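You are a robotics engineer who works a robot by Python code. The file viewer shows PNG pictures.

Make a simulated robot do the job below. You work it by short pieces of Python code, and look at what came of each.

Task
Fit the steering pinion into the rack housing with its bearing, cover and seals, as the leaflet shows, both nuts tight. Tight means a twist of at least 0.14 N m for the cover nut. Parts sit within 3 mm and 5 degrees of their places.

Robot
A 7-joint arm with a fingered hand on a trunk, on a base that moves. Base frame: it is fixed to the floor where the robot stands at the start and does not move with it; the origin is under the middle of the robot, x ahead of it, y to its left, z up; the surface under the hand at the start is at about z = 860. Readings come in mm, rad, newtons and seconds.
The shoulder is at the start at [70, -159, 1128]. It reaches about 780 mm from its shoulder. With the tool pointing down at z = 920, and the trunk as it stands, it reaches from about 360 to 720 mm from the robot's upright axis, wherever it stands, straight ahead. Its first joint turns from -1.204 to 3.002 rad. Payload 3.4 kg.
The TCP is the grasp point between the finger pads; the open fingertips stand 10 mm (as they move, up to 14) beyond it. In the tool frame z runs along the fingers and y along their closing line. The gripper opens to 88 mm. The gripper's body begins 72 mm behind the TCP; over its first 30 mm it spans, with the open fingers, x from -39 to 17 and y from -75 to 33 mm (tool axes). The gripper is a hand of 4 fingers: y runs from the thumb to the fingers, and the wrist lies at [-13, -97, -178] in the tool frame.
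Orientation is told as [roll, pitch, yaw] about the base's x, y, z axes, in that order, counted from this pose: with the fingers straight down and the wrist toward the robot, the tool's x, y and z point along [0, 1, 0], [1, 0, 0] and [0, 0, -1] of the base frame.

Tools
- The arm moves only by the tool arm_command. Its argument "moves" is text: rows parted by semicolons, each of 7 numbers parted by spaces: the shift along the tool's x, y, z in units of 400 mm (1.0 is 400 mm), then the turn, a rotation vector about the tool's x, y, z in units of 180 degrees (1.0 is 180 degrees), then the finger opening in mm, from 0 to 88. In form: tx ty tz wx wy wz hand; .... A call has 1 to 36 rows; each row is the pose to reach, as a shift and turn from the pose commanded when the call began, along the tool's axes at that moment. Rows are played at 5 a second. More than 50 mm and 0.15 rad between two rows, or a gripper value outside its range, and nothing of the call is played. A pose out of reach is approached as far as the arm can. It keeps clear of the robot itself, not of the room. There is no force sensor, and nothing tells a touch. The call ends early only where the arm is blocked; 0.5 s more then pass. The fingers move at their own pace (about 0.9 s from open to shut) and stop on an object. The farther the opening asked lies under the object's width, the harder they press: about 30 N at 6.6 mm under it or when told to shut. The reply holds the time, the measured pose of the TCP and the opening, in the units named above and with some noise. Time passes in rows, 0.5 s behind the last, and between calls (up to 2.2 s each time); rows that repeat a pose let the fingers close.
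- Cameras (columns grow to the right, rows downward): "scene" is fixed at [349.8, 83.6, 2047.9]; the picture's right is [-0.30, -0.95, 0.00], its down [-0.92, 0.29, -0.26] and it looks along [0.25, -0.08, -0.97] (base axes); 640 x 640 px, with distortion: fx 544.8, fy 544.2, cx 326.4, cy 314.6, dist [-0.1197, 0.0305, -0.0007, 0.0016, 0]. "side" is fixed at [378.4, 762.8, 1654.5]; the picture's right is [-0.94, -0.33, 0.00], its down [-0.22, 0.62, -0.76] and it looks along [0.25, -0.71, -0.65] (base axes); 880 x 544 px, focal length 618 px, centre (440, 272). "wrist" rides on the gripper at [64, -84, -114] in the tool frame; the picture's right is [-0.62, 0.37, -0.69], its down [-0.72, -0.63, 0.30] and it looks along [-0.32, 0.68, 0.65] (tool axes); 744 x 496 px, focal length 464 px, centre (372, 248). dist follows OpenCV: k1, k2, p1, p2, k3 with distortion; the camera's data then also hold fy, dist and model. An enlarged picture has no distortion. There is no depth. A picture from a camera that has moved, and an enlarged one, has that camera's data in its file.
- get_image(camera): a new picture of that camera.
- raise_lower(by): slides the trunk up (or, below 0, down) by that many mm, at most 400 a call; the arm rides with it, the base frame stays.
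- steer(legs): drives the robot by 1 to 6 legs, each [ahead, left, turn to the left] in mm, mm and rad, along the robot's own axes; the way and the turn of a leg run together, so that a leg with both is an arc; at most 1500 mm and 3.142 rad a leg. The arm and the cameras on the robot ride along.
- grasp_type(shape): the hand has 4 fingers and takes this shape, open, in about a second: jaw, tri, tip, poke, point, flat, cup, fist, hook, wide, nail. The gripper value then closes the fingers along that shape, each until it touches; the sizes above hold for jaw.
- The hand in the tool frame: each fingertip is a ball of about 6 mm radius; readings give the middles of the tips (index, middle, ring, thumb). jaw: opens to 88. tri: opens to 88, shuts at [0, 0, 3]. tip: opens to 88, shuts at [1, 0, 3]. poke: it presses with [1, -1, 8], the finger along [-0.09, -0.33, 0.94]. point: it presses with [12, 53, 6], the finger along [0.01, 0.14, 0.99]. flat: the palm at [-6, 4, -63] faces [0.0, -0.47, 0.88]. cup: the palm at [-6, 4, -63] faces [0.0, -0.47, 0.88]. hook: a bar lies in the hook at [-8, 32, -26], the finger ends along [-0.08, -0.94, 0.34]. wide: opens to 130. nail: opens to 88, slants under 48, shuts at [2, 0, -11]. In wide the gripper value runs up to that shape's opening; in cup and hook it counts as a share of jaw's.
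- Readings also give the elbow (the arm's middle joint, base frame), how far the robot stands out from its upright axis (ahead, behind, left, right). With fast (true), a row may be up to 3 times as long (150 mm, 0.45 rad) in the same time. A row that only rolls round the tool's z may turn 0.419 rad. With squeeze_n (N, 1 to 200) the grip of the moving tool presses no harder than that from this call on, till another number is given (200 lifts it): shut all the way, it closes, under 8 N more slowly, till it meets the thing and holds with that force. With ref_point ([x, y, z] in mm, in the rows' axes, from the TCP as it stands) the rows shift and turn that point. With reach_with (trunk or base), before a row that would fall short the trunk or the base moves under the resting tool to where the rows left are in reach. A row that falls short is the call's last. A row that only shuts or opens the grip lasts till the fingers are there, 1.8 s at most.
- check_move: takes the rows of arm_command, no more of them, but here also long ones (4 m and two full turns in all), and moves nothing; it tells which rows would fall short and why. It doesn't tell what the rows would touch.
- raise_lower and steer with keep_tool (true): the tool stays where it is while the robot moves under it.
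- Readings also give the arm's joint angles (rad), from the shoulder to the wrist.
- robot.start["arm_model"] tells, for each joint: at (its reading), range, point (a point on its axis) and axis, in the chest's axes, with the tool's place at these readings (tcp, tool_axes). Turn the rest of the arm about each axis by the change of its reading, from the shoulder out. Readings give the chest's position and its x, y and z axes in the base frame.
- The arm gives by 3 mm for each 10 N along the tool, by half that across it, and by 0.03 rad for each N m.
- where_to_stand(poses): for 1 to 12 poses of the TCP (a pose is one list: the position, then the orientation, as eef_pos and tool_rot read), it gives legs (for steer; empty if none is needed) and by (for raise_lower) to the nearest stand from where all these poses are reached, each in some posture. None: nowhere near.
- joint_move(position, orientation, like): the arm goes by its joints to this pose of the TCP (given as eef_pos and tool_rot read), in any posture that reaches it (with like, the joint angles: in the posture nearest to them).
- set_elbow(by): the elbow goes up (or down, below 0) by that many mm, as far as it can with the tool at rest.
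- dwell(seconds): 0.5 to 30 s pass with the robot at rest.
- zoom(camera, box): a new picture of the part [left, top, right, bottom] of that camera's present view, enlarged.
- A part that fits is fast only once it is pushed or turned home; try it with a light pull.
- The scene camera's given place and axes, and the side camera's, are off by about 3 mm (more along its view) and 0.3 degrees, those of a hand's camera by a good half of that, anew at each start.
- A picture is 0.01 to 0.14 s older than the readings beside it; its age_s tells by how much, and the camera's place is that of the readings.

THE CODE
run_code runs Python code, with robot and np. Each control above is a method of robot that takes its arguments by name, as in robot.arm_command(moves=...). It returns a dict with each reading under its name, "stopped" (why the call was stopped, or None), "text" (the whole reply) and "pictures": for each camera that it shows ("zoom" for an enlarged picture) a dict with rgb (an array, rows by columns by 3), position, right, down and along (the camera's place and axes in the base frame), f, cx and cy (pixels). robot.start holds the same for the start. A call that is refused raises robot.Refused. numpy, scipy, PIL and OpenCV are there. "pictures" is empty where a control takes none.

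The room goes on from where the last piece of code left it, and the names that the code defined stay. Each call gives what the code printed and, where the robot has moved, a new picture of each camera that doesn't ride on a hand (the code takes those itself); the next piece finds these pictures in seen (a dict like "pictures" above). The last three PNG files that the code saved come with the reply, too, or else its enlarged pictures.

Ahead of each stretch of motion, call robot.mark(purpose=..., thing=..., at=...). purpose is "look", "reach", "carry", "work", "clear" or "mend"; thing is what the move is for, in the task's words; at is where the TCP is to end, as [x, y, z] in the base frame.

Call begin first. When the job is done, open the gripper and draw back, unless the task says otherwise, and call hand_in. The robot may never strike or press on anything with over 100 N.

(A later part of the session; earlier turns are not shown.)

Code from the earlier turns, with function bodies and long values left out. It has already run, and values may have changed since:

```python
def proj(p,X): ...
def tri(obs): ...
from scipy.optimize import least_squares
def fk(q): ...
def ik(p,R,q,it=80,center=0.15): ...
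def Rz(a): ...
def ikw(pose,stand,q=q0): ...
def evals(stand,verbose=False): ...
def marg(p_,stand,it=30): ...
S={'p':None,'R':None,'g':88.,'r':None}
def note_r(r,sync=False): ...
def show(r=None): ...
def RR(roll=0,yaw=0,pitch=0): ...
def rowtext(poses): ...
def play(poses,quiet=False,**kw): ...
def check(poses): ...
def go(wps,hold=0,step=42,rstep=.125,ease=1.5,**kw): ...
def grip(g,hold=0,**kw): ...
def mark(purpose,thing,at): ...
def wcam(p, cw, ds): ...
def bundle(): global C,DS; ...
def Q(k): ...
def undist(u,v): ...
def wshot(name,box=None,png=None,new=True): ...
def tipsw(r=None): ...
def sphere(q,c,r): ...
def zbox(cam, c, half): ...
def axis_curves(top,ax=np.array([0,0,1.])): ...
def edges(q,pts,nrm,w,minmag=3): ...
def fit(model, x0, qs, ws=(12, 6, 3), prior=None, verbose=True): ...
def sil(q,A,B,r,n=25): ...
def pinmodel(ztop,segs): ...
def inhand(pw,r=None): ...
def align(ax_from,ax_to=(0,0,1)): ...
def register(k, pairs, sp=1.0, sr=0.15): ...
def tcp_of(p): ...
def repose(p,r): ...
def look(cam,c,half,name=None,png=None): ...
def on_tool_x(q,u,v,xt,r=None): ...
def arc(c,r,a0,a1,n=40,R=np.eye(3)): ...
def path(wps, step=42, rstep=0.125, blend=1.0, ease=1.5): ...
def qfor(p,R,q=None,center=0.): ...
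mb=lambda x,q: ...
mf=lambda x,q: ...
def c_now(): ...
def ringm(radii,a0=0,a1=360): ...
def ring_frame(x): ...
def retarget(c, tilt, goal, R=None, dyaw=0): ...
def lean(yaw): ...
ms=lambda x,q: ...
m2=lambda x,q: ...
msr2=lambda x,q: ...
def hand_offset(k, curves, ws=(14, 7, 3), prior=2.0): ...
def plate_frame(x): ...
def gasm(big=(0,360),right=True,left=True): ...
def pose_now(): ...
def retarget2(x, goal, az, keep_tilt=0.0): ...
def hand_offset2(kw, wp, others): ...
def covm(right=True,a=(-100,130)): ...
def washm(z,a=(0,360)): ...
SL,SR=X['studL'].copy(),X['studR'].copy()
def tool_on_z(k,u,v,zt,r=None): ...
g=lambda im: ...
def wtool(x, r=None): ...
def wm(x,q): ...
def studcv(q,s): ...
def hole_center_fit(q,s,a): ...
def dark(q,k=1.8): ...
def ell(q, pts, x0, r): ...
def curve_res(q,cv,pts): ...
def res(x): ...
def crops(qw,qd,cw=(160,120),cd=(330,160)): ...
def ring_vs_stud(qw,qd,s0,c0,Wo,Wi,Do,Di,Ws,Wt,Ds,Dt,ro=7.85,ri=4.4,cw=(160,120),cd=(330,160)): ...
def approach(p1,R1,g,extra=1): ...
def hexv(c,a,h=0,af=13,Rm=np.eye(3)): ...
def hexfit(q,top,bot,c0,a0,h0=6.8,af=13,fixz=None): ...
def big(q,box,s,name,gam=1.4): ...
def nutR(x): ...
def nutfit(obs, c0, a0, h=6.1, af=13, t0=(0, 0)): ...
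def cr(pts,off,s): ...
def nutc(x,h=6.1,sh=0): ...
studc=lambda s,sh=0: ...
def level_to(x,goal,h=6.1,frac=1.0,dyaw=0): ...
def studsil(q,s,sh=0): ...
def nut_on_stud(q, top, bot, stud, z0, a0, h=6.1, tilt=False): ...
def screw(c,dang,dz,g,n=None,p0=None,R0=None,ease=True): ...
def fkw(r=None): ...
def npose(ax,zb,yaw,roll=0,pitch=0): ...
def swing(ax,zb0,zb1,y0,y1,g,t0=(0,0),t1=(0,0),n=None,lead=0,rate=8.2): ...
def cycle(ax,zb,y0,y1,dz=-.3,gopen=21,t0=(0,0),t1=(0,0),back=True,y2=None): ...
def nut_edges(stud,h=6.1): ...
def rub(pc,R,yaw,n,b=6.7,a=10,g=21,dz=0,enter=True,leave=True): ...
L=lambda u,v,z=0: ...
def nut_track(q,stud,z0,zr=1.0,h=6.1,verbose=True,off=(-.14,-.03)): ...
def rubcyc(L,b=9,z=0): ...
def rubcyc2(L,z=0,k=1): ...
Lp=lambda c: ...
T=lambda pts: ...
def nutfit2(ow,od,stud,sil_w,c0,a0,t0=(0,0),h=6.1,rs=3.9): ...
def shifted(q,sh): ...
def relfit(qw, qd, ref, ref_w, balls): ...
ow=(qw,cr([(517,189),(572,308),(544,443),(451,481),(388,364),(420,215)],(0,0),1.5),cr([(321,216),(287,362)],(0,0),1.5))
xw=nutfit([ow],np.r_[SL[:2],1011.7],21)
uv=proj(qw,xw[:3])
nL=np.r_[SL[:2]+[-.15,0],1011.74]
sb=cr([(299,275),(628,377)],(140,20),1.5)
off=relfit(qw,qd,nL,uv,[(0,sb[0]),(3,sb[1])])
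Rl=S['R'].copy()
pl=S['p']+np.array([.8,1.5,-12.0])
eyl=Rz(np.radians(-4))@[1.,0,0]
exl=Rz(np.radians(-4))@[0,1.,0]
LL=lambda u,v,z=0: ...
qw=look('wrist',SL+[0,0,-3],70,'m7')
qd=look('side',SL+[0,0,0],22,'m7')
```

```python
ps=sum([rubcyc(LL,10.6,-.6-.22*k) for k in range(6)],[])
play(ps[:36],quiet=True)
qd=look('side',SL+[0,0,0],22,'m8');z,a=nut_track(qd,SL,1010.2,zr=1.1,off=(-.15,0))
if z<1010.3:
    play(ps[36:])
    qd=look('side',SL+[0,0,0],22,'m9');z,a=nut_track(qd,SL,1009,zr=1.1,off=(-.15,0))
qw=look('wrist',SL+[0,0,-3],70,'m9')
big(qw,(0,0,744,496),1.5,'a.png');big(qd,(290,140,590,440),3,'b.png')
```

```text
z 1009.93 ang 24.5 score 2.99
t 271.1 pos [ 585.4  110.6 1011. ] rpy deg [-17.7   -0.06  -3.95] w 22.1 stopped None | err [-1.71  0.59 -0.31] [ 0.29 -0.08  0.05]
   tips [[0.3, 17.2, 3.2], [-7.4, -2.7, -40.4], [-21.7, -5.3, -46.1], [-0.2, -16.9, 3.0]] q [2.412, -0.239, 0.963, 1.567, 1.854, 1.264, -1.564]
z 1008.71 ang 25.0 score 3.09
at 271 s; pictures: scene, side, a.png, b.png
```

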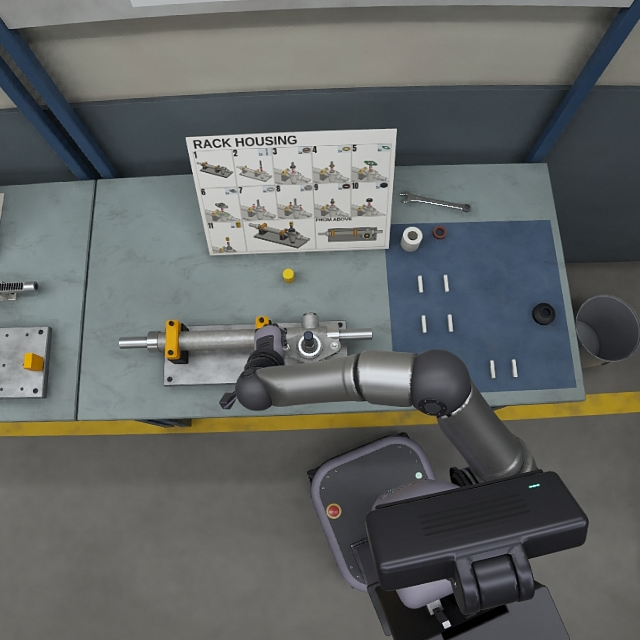

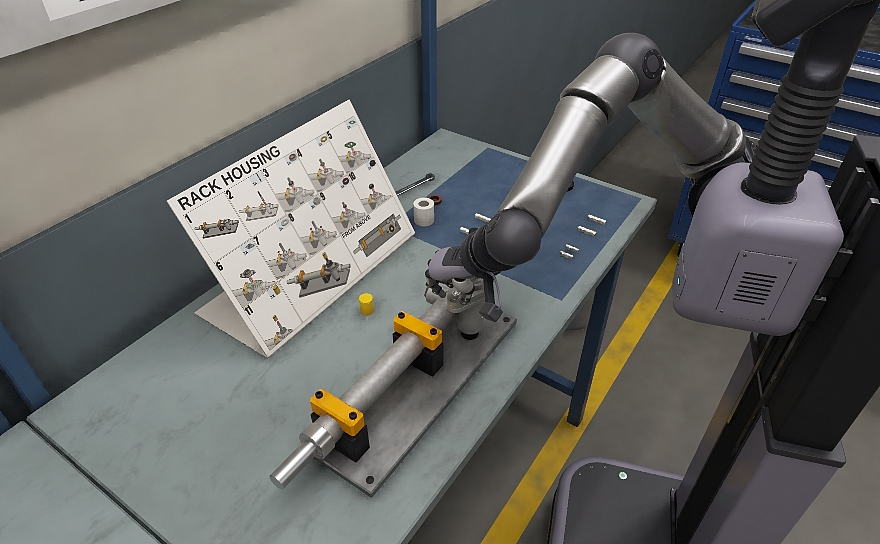

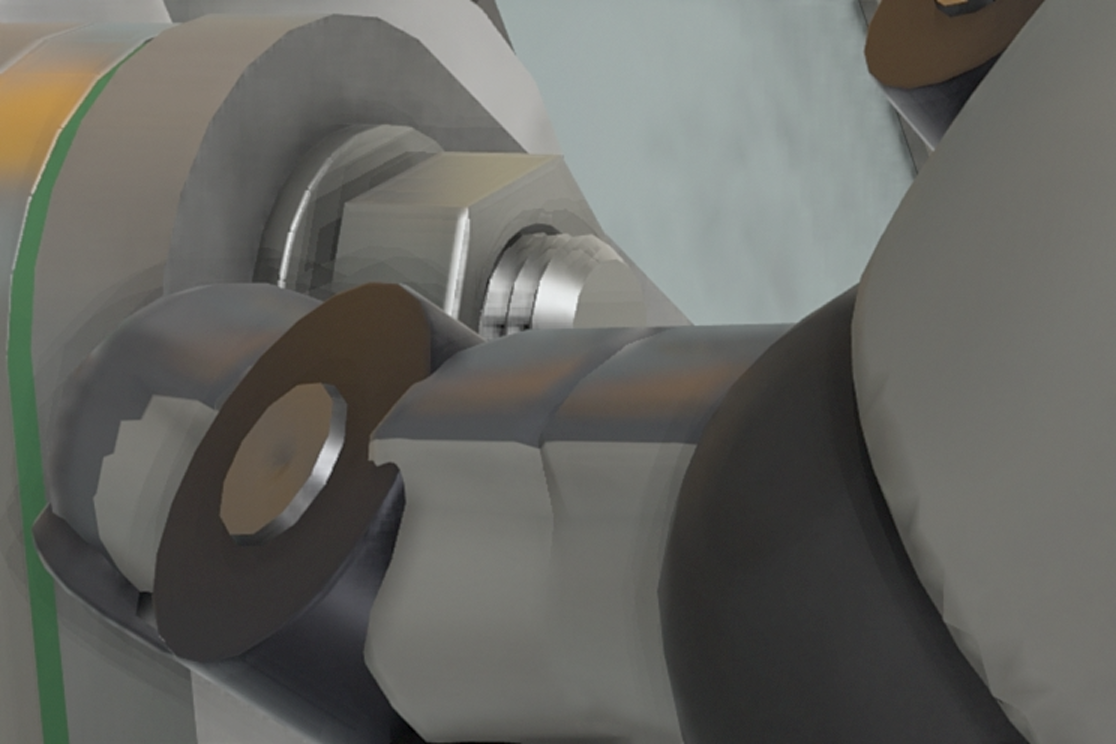

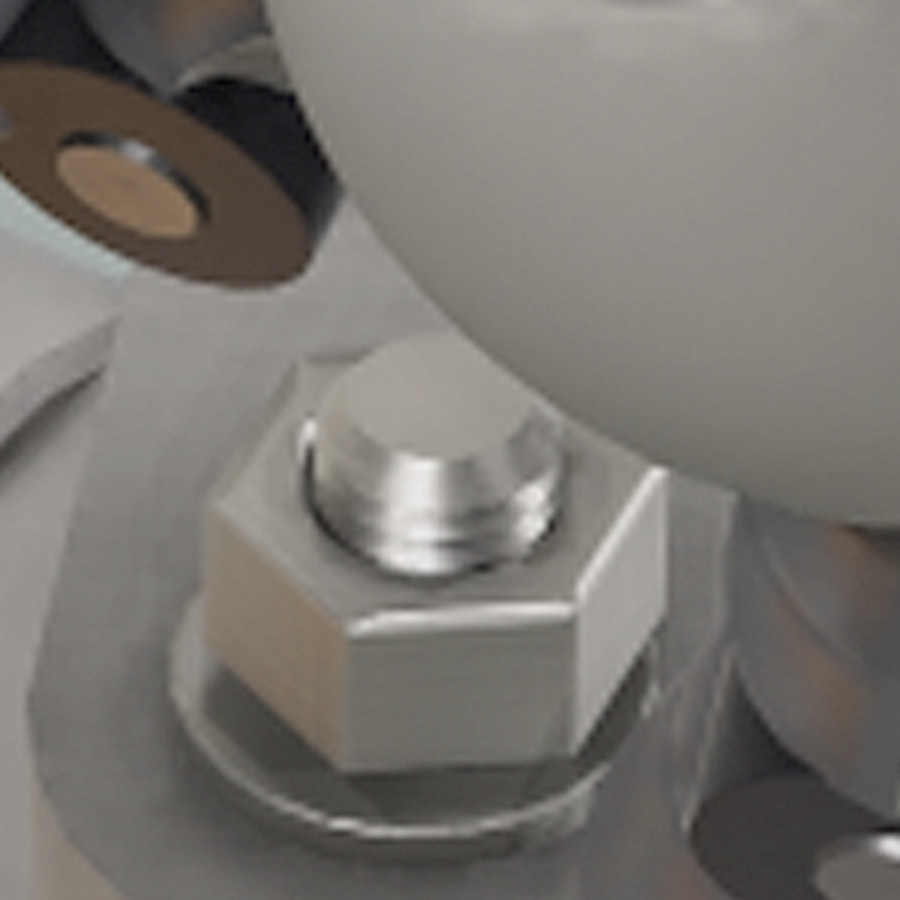

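```python
play(rubcyc(LL,10.6,-1.9)+rubcyc(LL,10.6,-2.1)+rubcyc(LL,10.6,-2.2),quiet=True)
qd=look('side',SL+[0,0,0],22,'m10');z,a=nut_track(qd,SL,1007.9,zr=1,off=(-.15,0))
if z<1007.8:
    play(rubcyc(LL,10.6,-2.3))
    qd=look('side',SL+[0,0,0],22,'m11');z,a=nut_track(qd,SL,1007.2,zr=.6,off=(-.15,0))
qw=look('wrist',SL+[0,0,-3],70,'m11')
big(qw,(0,0,744,496),1.5,'a.png');big(qd,(290,140,590,440),3,'b.png')
```

```text
z 1007.37 ang 24.0 score 3.11
t 281.9 pos [ 586.5  110.7 1009.9] rpy deg [-17.7   -0.06  -3.95] w 20.7 stopped None | err [-0.61  0.69 -0.81] [ 0.29 -0.08  0.05]
   tips [[0.4, 16.6, 4.1], [-7.4, -2.7, -40.4], [-21.7, -5.3, -46.1], [-0.3, -17.1, 2.5]] q [2.428, -0.248, 0.949, 1.566, 1.874, 1.248, -1.573]
z 1007.03 ang 21.0 score 2.68
at 282 s; pictures: scene, side, a.png, b.png
```

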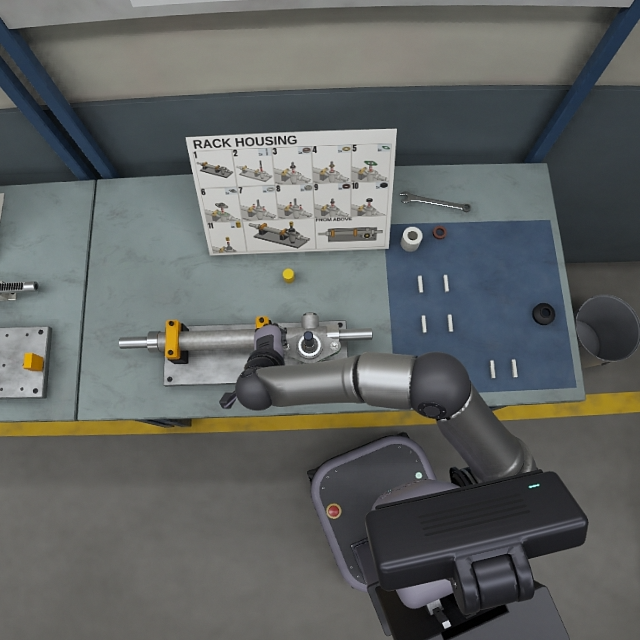

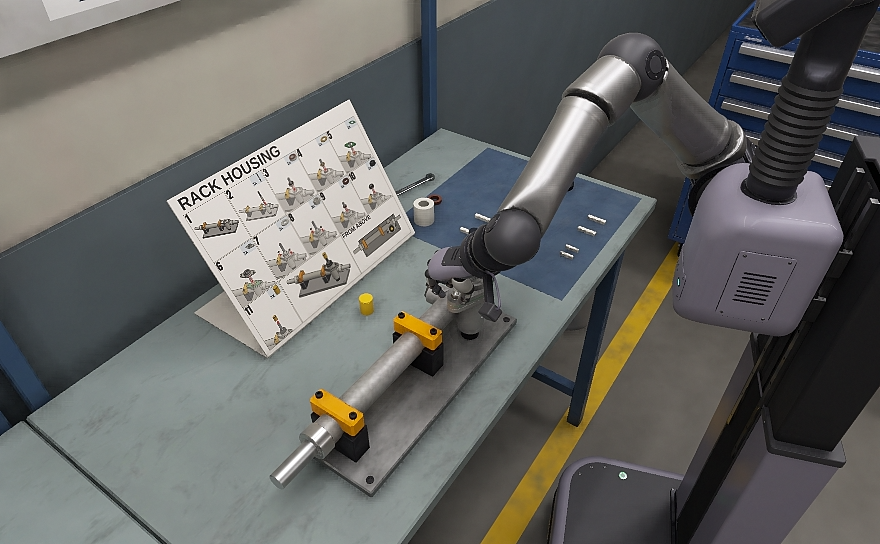

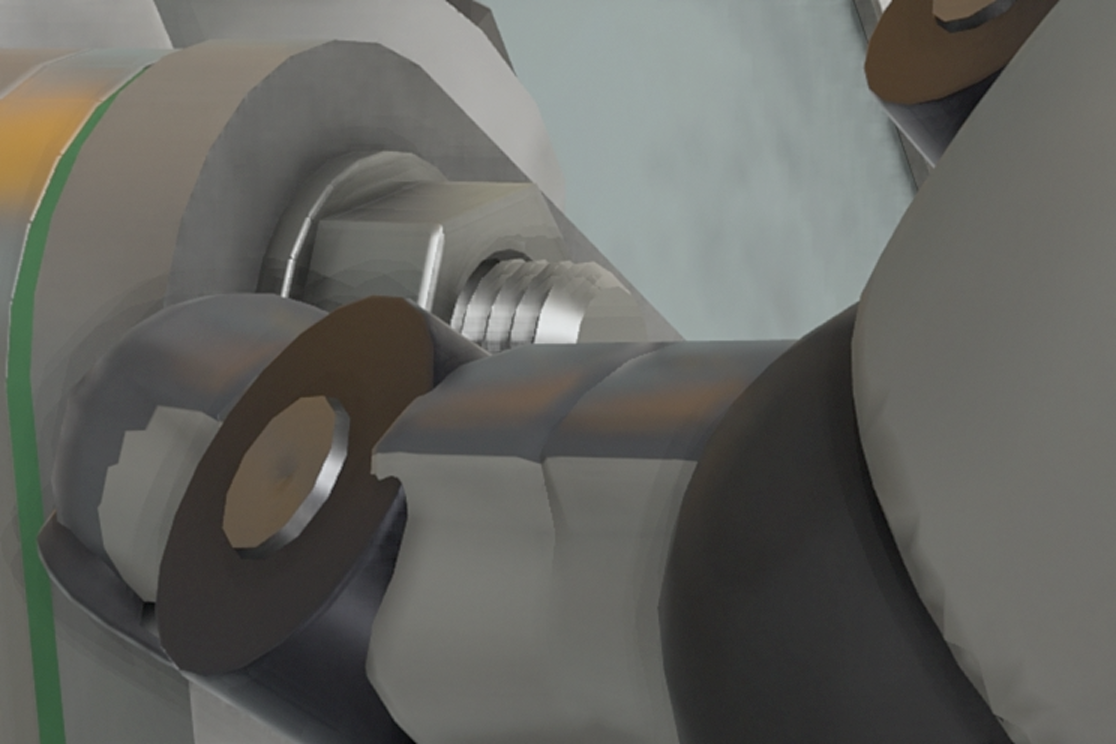

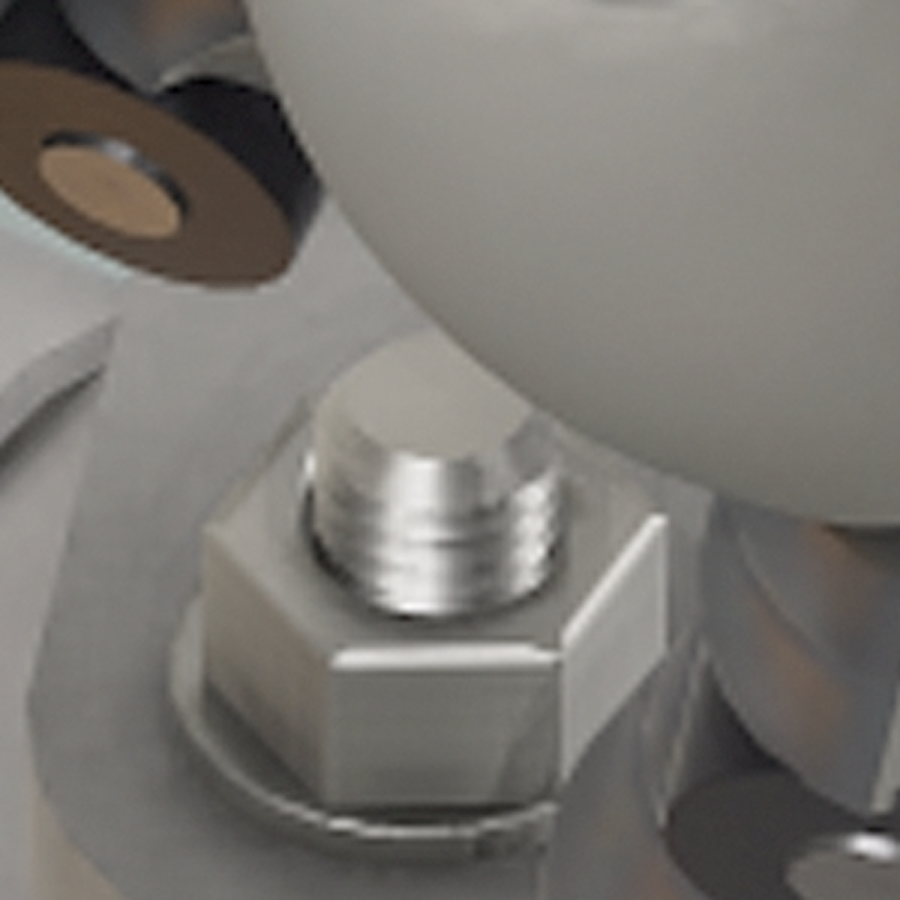

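```python
cyc=rubcyc(LL,10.6,-2.3)
play(cyc[:5]+[LL(-2,-9,-2.3),LL(0,-3,-2.4),LL(0,0,-2.5)])
qd=look('side',SL+[0,0,0],22,'m12');z,a=nut_track(qd,SL,1006.9,zr=.5,off=(-.15,0))
qw=look('wrist',SL+[0,0,-5],80,'m12');qd2=look('side',SL+[0,0,-3],30,'m12b')
big(qw,(0,0,744,496),1.5,'a.png');big(qd2,(140,20,740,520),1.5,'b.png')
```

```text
t 284.0 pos [ 586.2   97.4 1010.5] rpy deg [-17.7   -0.06  -3.95] w 20.0 stopped None | err [-0.11 -1.14 -0.01] [ 0.29 -0.08  0.05]
   tips [[0.4, 16.6, 4.1], [-7.4, -2.7, -40.4], [-21.7, -5.3, -46.1], [-0.4, -17.7, 3.0]] q [2.438, -0.211, 0.946, 1.618, 1.857, 1.239, -1.559]
z 1006.91 ang 48.5 score 2.53
at 284 s; pictures: scene, side, a.png, b.png
```

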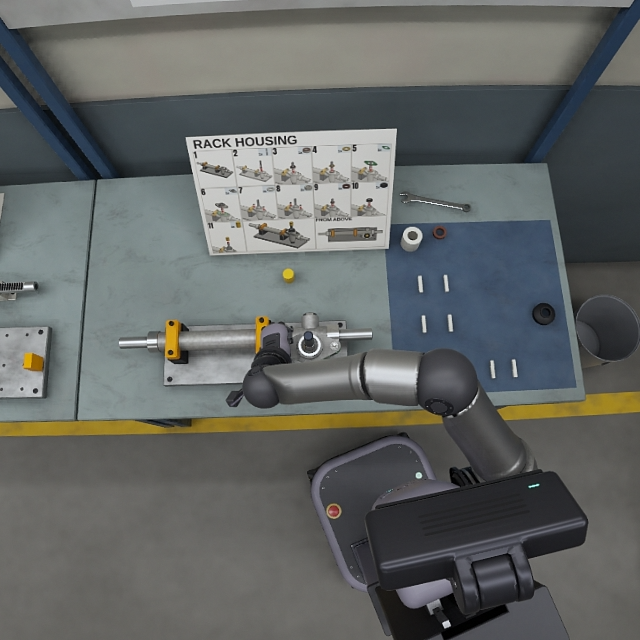

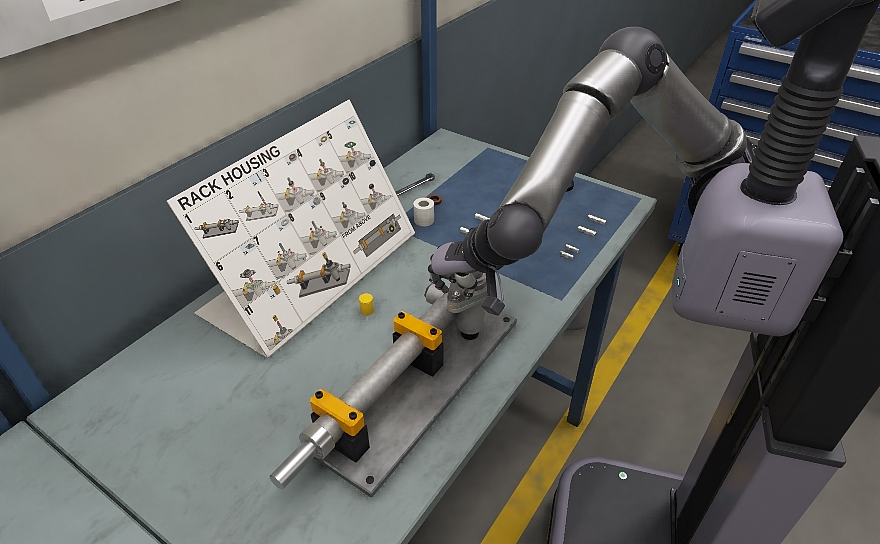

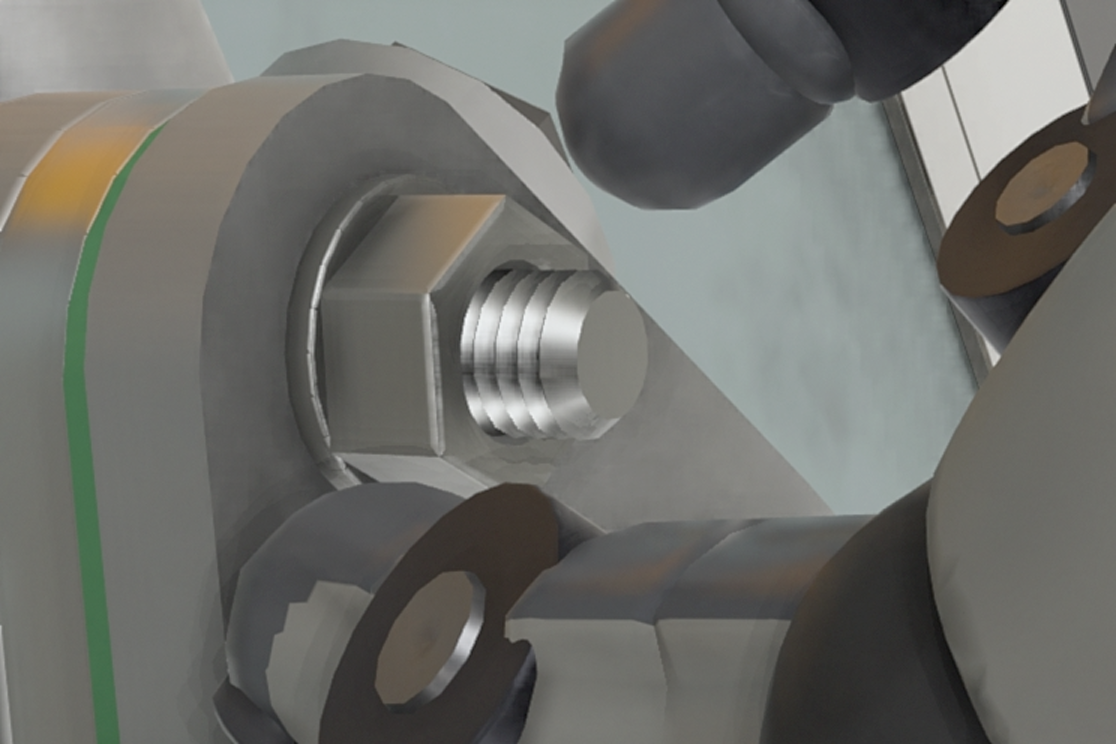

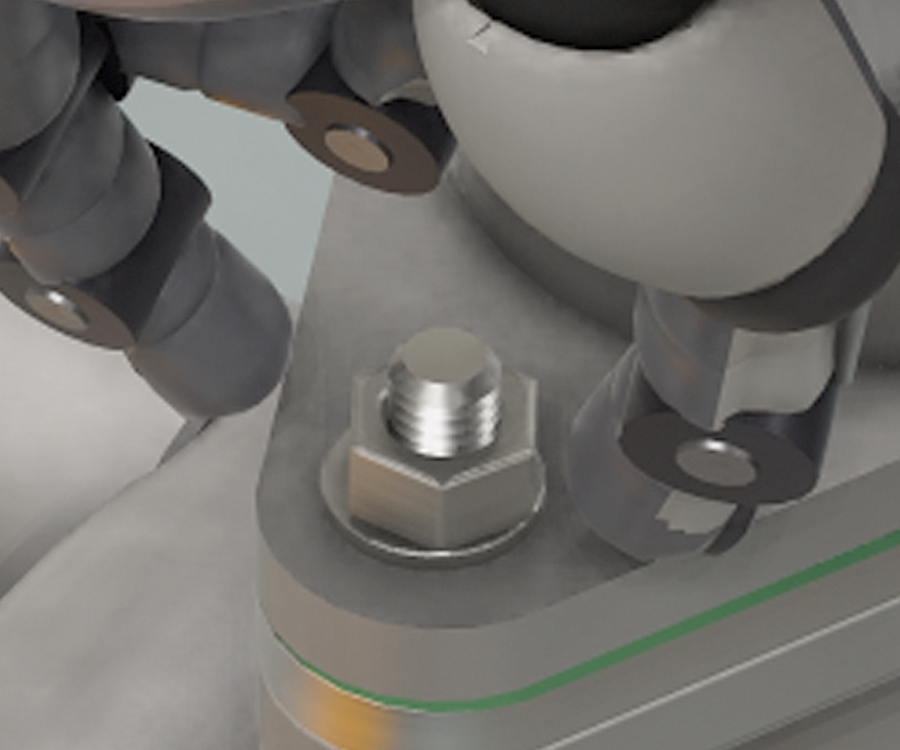

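```python
sT=SL+[-.15,0,0];print(proj(qd2,sT),cr([(444,355)],(140,20),1.5))
sb=cr([(218,343),(645,485)],(140,20),1.5)
off=relfit(qw,qd2,sT,np.array([613,356])/1.5,[(0,sb[0]),(3,sb[1])]);print('off',off)
nL=np.r_[sT[:2],1006.9]
for k,(a,b) in enumerate(zip(cr([(663,103),(378,633)],(0,0),1.5),sb)):
    c,e=tri([(shifted(qw,off),*a),(qd2,*b)]);print(c-nL,e,'tool',inhand(c-off),'by reading',tipsw()[[0,3][k]]+off-nL)
print(S['p']+S['R']@np.array([0.2,-.7,3.1]))
```

```text
[436.62 256.25] [array([436.  , 256.67])]
off [ 0.33 -0.52  0.17]
[17.13 -1.3   0.66] [0.05, 0.05] tool [ 0.18 15.72  3.23] by reading [18.01 -1.42 -0.24]
[-15.18   0.24  -0.76] [0.74, 0.74] tool [ -0.06 -16.63   4.76] by reading [-16.24   0.52   1.02]
[ 585.56   97.83 1007.5 ]
at 284 s; pictures: none, as the robot has not moved
```

```python
NA=np.array([0.2,-.7,3.1]);AXL=np.array([584.8,98.2]);ZL=1006.1
ps=swing(AXL,1007.2,ZL,-4,20,22,(-18,0),(-16,0),rate=7)
play(ps+[(ps[-1][0],ps[-1][1],0)]*2,squeeze_n=200)
print(fkw()[0]-S['p'])
qd=look('side',SL+[0,0,0],22,'m13');z,a=nut_track(qd,SL,1006.9,zr=.3,off=(-.15,0))
qw=look('wrist',SL+[0,0,-5],80,'m13')
big(qw,(0,0,744,496),1.5,'a.png');big(qd,(240,120,640,460),2.5,'b.png')
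```

```text
t 286.7 pos [ 586.4   97.7 1013. ] rpy deg [-16.16  -0.63  20.  ] w 2.1 stopped None | err [ 1.17 -1.36  3.86] [ 0.07 -0.65 -0.  ]
   tips [[1.0, 5.6, 2.2], [-7.0, -2.9, -42.6], [-21.2, -6.0, -49.5], [1.3, -6.3, 1.9]] q [2.466, -0.044, 0.965, 1.834, 1.628, 0.981, -1.73]
[ 0.39 -1.72  3.99]
z 1006.94 ang 46.0 score 1.63
at 287 s; pictures: scene, side, a.png, b.png
```

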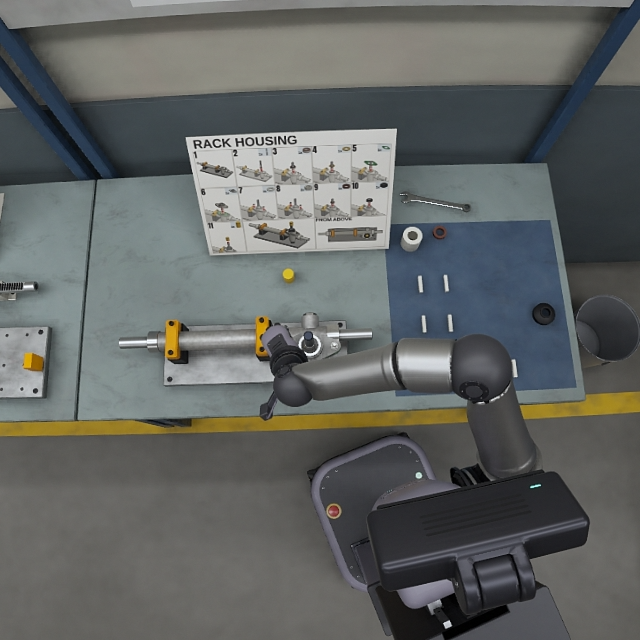

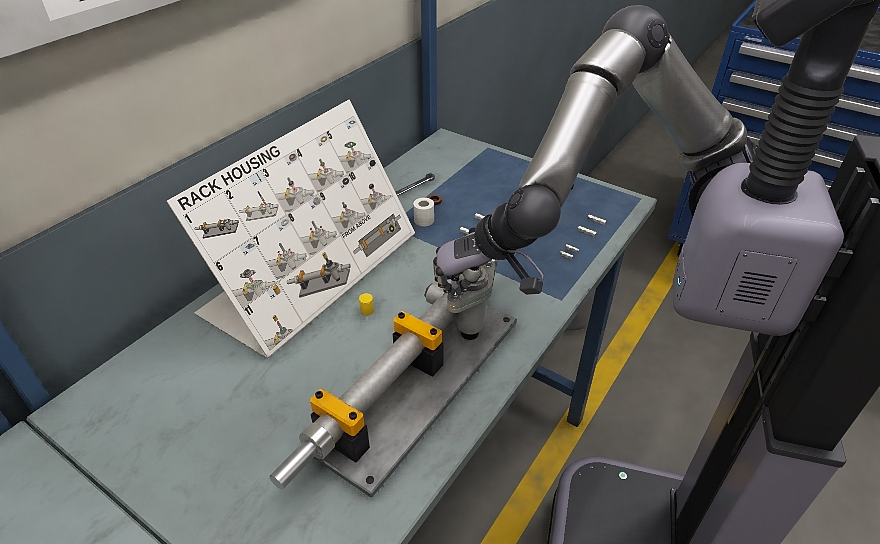

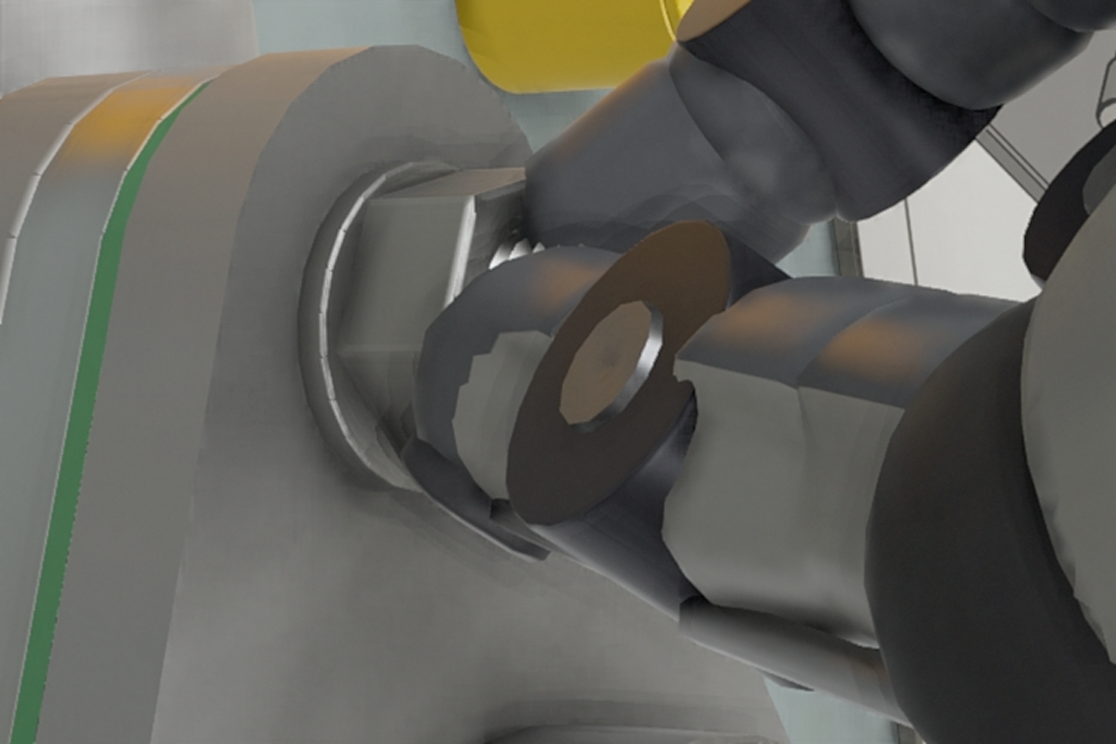

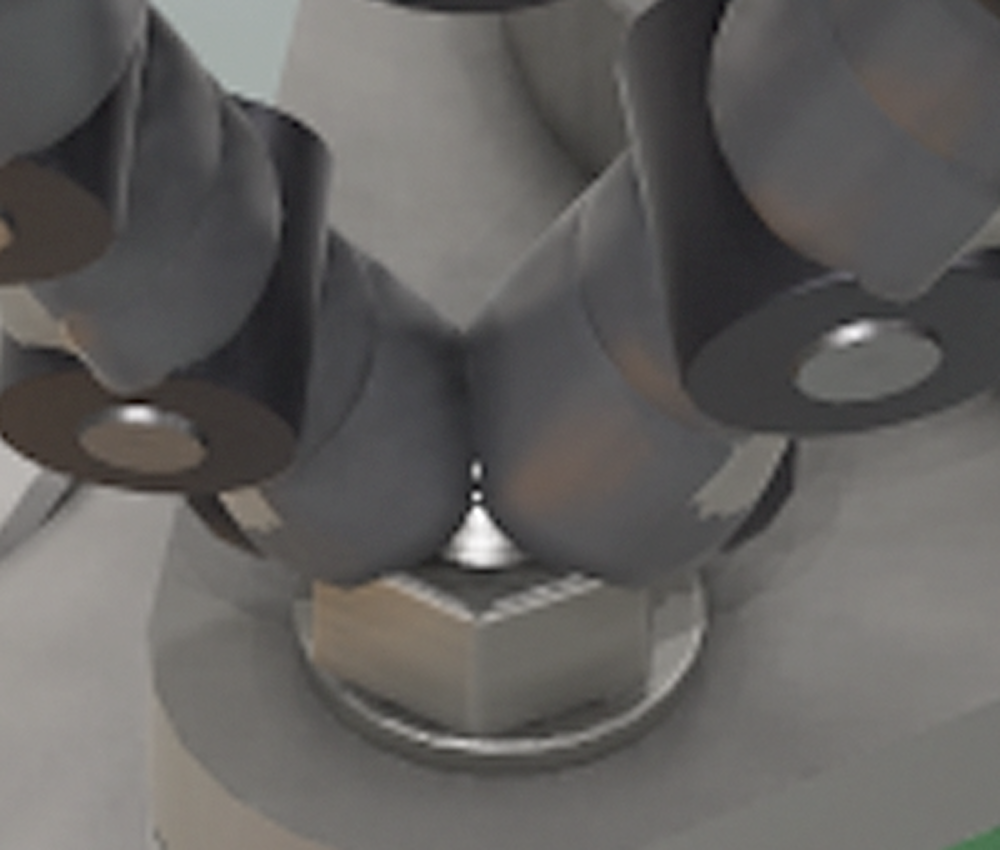

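```python
mark('work','cover nut',S['p'])
p,R=npose(AXL,ZL+2,18,-14,0);p2,R2=npose(AXL,ZL-4,18,-14,0)
play([(S['p']+[0,0,3],S['R'],22),(p,R,22),(p,R,22),(p2,R2,22)],quiet=True)
print(S['r']['gripper_width'],S['r']['fingertips'],fkw()[0]-S['p'])
play([(p2,R2,0)],squeeze_n=18)
print(fkw()[0]-S['p'])
qd=look('side',SL+[0,0,0],22,'m14');z,a=nut_track(qd,SL,1006.9,zr=.3,off=(-.15,0))
qw=look('wrist',SL+[0,0,-5],80,'m14')
big(qw,(0,0,744,496),1.5,'a.png');big(qd,(240,120,640,460),2.5,'b.png')
```

```text
22.5 [[-0.5, 17.2, 3.2], [-7.3, -2.6, -40.1], [-21.0, -5.8, -47.1], [0.3, -18.2, 3.3]] [-1.04 -1.14  3.49]
t 289.4 pos [ 581.8   99.5 1009.1] rpy deg [-13.87  -0.29  17.88] w 2.7 stopped None | err [-3.49  0.55  3.94] [ 0.22 -0.23 -0.12]
   tips [[0.1, 13.4, 4.3], [-6.6, -2.6, -39.3], [-21.0, -5.8, -47.1], [0.0, -6.7, 2.6]] q [2.456, -0.037, 0.965, 1.834, 1.641, 0.977, -1.689]
[-1.62 -0.93  4.37]
z 1006.86 ang 49.5 score 1.44
at 290 s; pictures: scene, side, a.png, b.png
```

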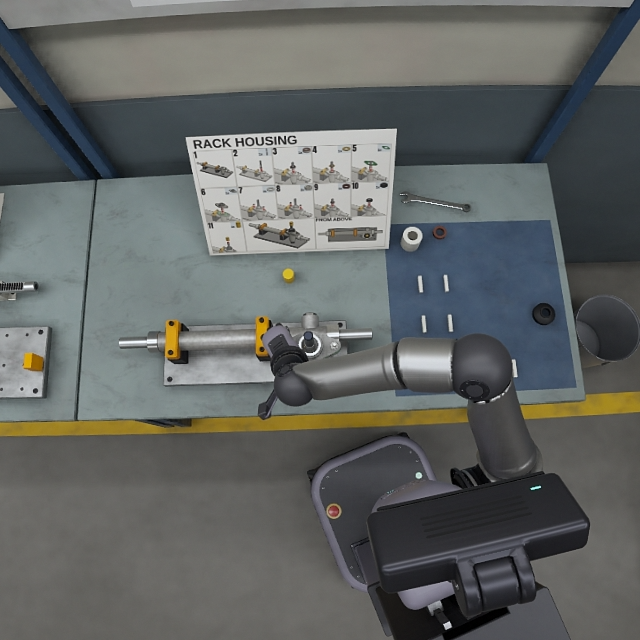

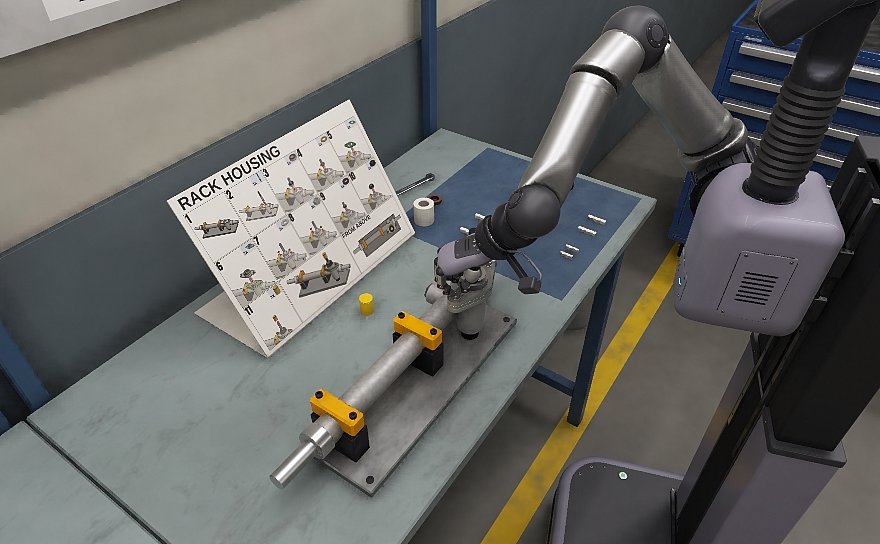

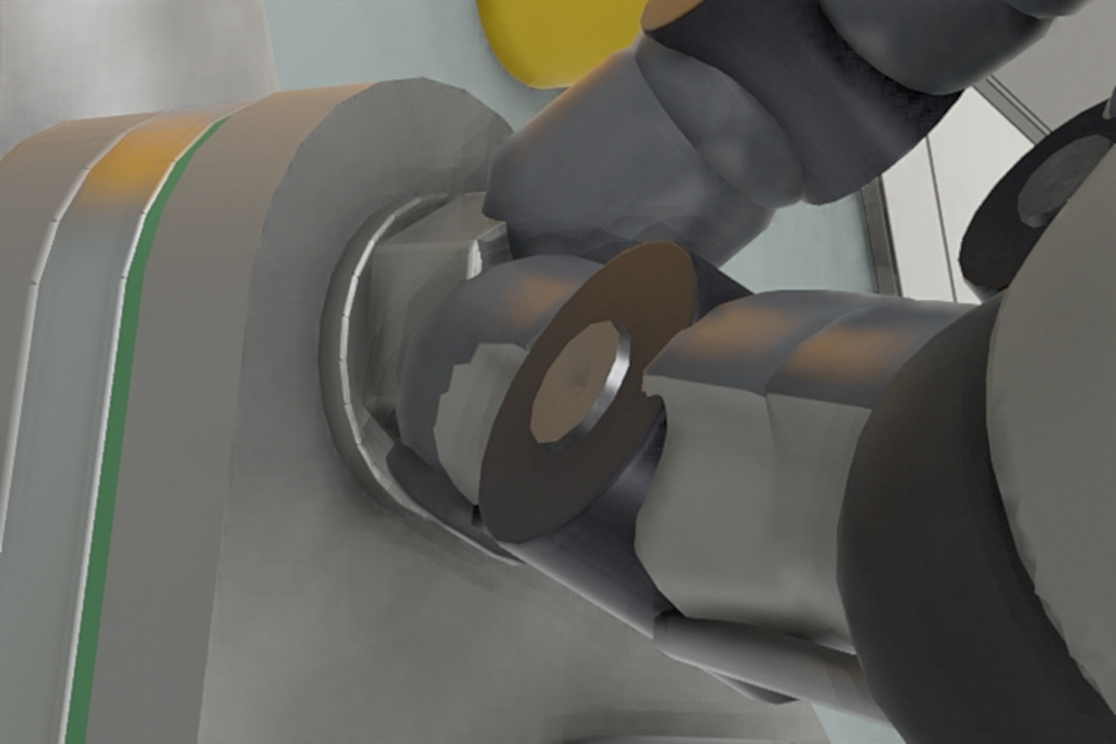

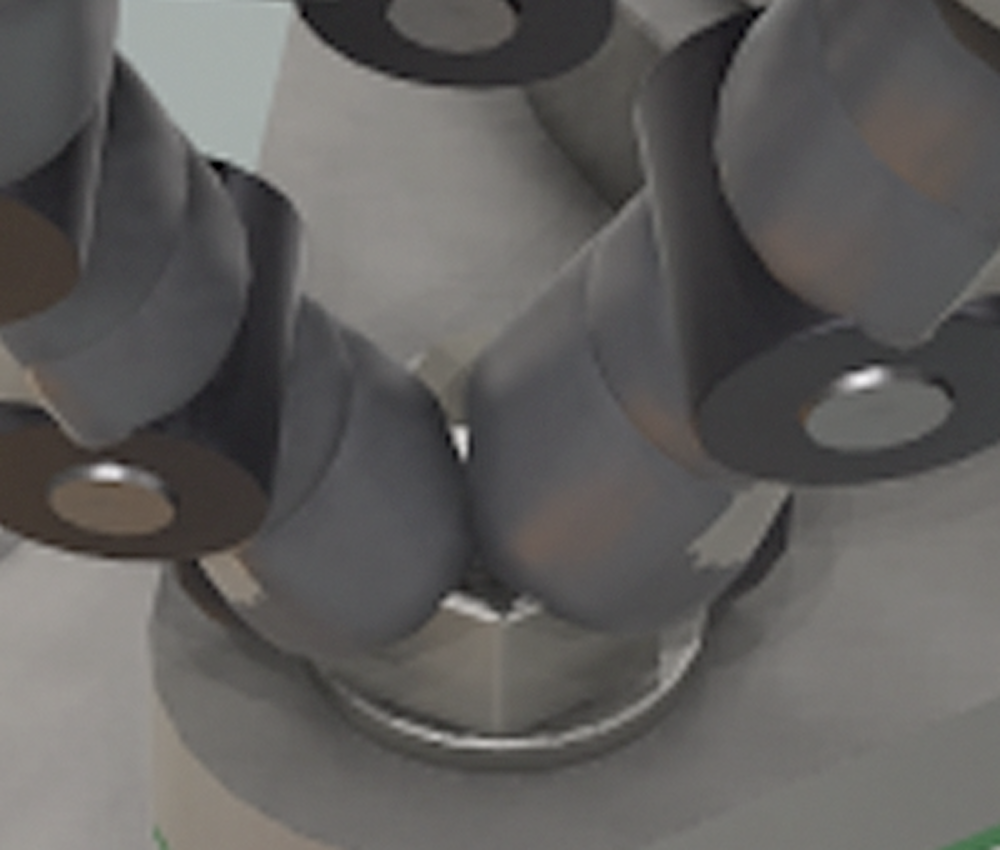

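```python
play(swing(AXL,ZL-4,ZL-4,18,-14,0,(-14,0),(-14,0),rate=8))
print(fkw()[0]-S['p'])
qd=look('side',SL+[0,0,0],22,'m15');z,a=nut_track(qd,SL,1006.9,zr=.3,off=(-.15,0))
qw=look('wrist',SL+[0,0,-5],80,'m15')
big(qw,(0,0,744,496),1.5,'a.png');big(qd,(240,120,640,460),2.5,'b.png')
```

```text
t 291.1 pos [ 583.8   99.9 1009.9] rpy deg [-13.69  -0.57 -13.75] w 2.7 stopped None | err [-1.81  1.33  4.74] [ 0.16 -0.63  0.25]
   tips [[0.6, 4.0, 1.3], [-6.6, -2.1, -48.8], [-20.1, -3.2, -54.8], [-3.2, -4.4, 2.0]] q [2.428, -0.23, 0.941, 1.576, 1.911, 1.285, -1.419]
[-0.16 -0.37  5.73]
z 1006.71 ang 24.0 score 1.84
at 291 s; pictures: scene, side, a.png, b.png
```

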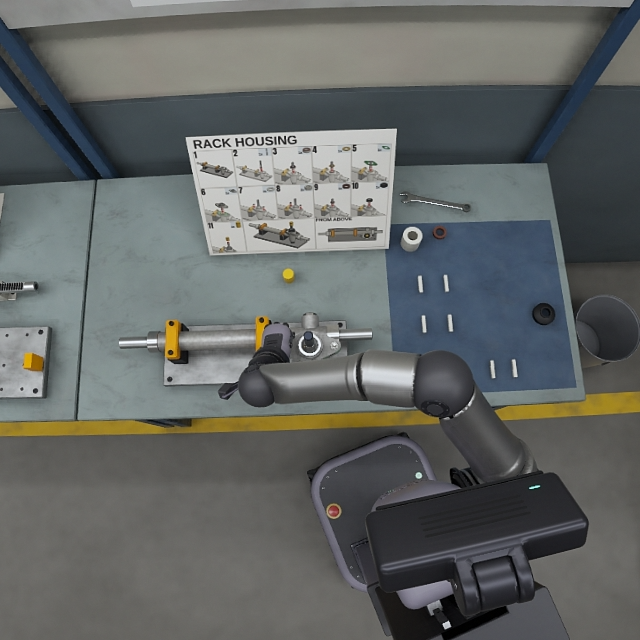

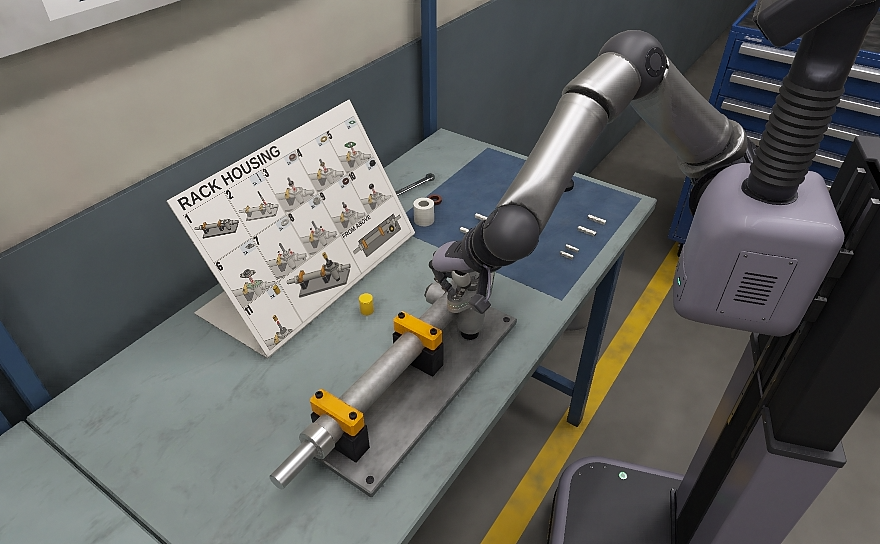

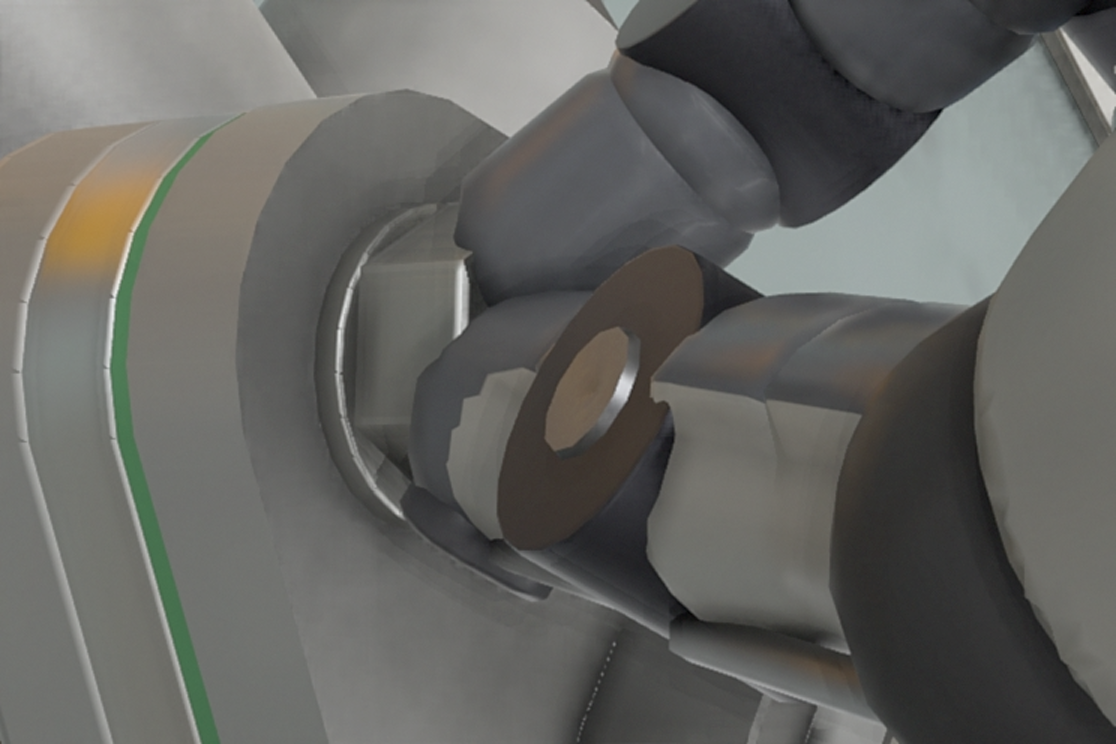

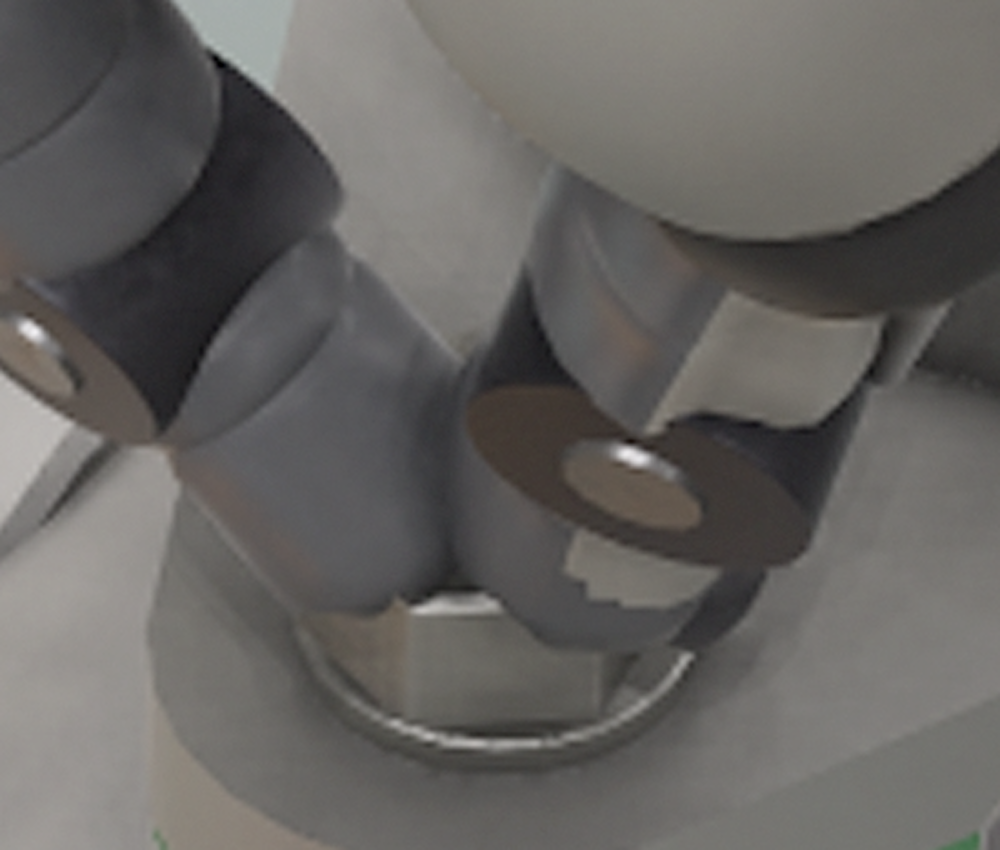

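```python
ps=swing(AXL,ZL-4,ZL-5,-14,-42,0,(-14,0),(-14,0),rate=8);check(ps);play(ps)
print(fkw()[0]-S['p'])
qd=look('side',SL+[0,0,0],22,'m16');z,a=nut_track(qd,SL,1006.8,zr=.3,off=(-.15,0))
qw=look('wrist',SL+[0,0,-5],80,'m16')
big(qw,(0,0,744,496),1.5,'a.png');big(qd,(240,120,640,460),2.5,'b.png')
```

```text
every row is in reach
fingertips at the last pose, as now bent (base frame): [[589.0, 96.0, 1001.0], [587.0, 103.0, 1052.0], [577.0, 96.0, 1062.0], [580.0, 98.0, 1002.0]]
t 292.7 pos [ 585.9   99.4 1010.5] rpy deg [-13.41  -0.8  -41.77] w 3.2 stopped None | err [0.21 1.26 6.34] [-0.09 -0.99  0.24]
   tips [[3.4, 3.3, 1.5], [-7.7, -0.9, -49.4], [-20.7, -2.5, -56.0], [-4.6, -4.2, 1.7]] q [2.267, -0.309, 0.96, 1.286, 2.021, 1.627, -1.166]
[ 1.24 -1.19  6.76]
z 1006.84 ang 2.0 score 1.64
at 293 s; pictures: scene, side, a.png, b.png
```

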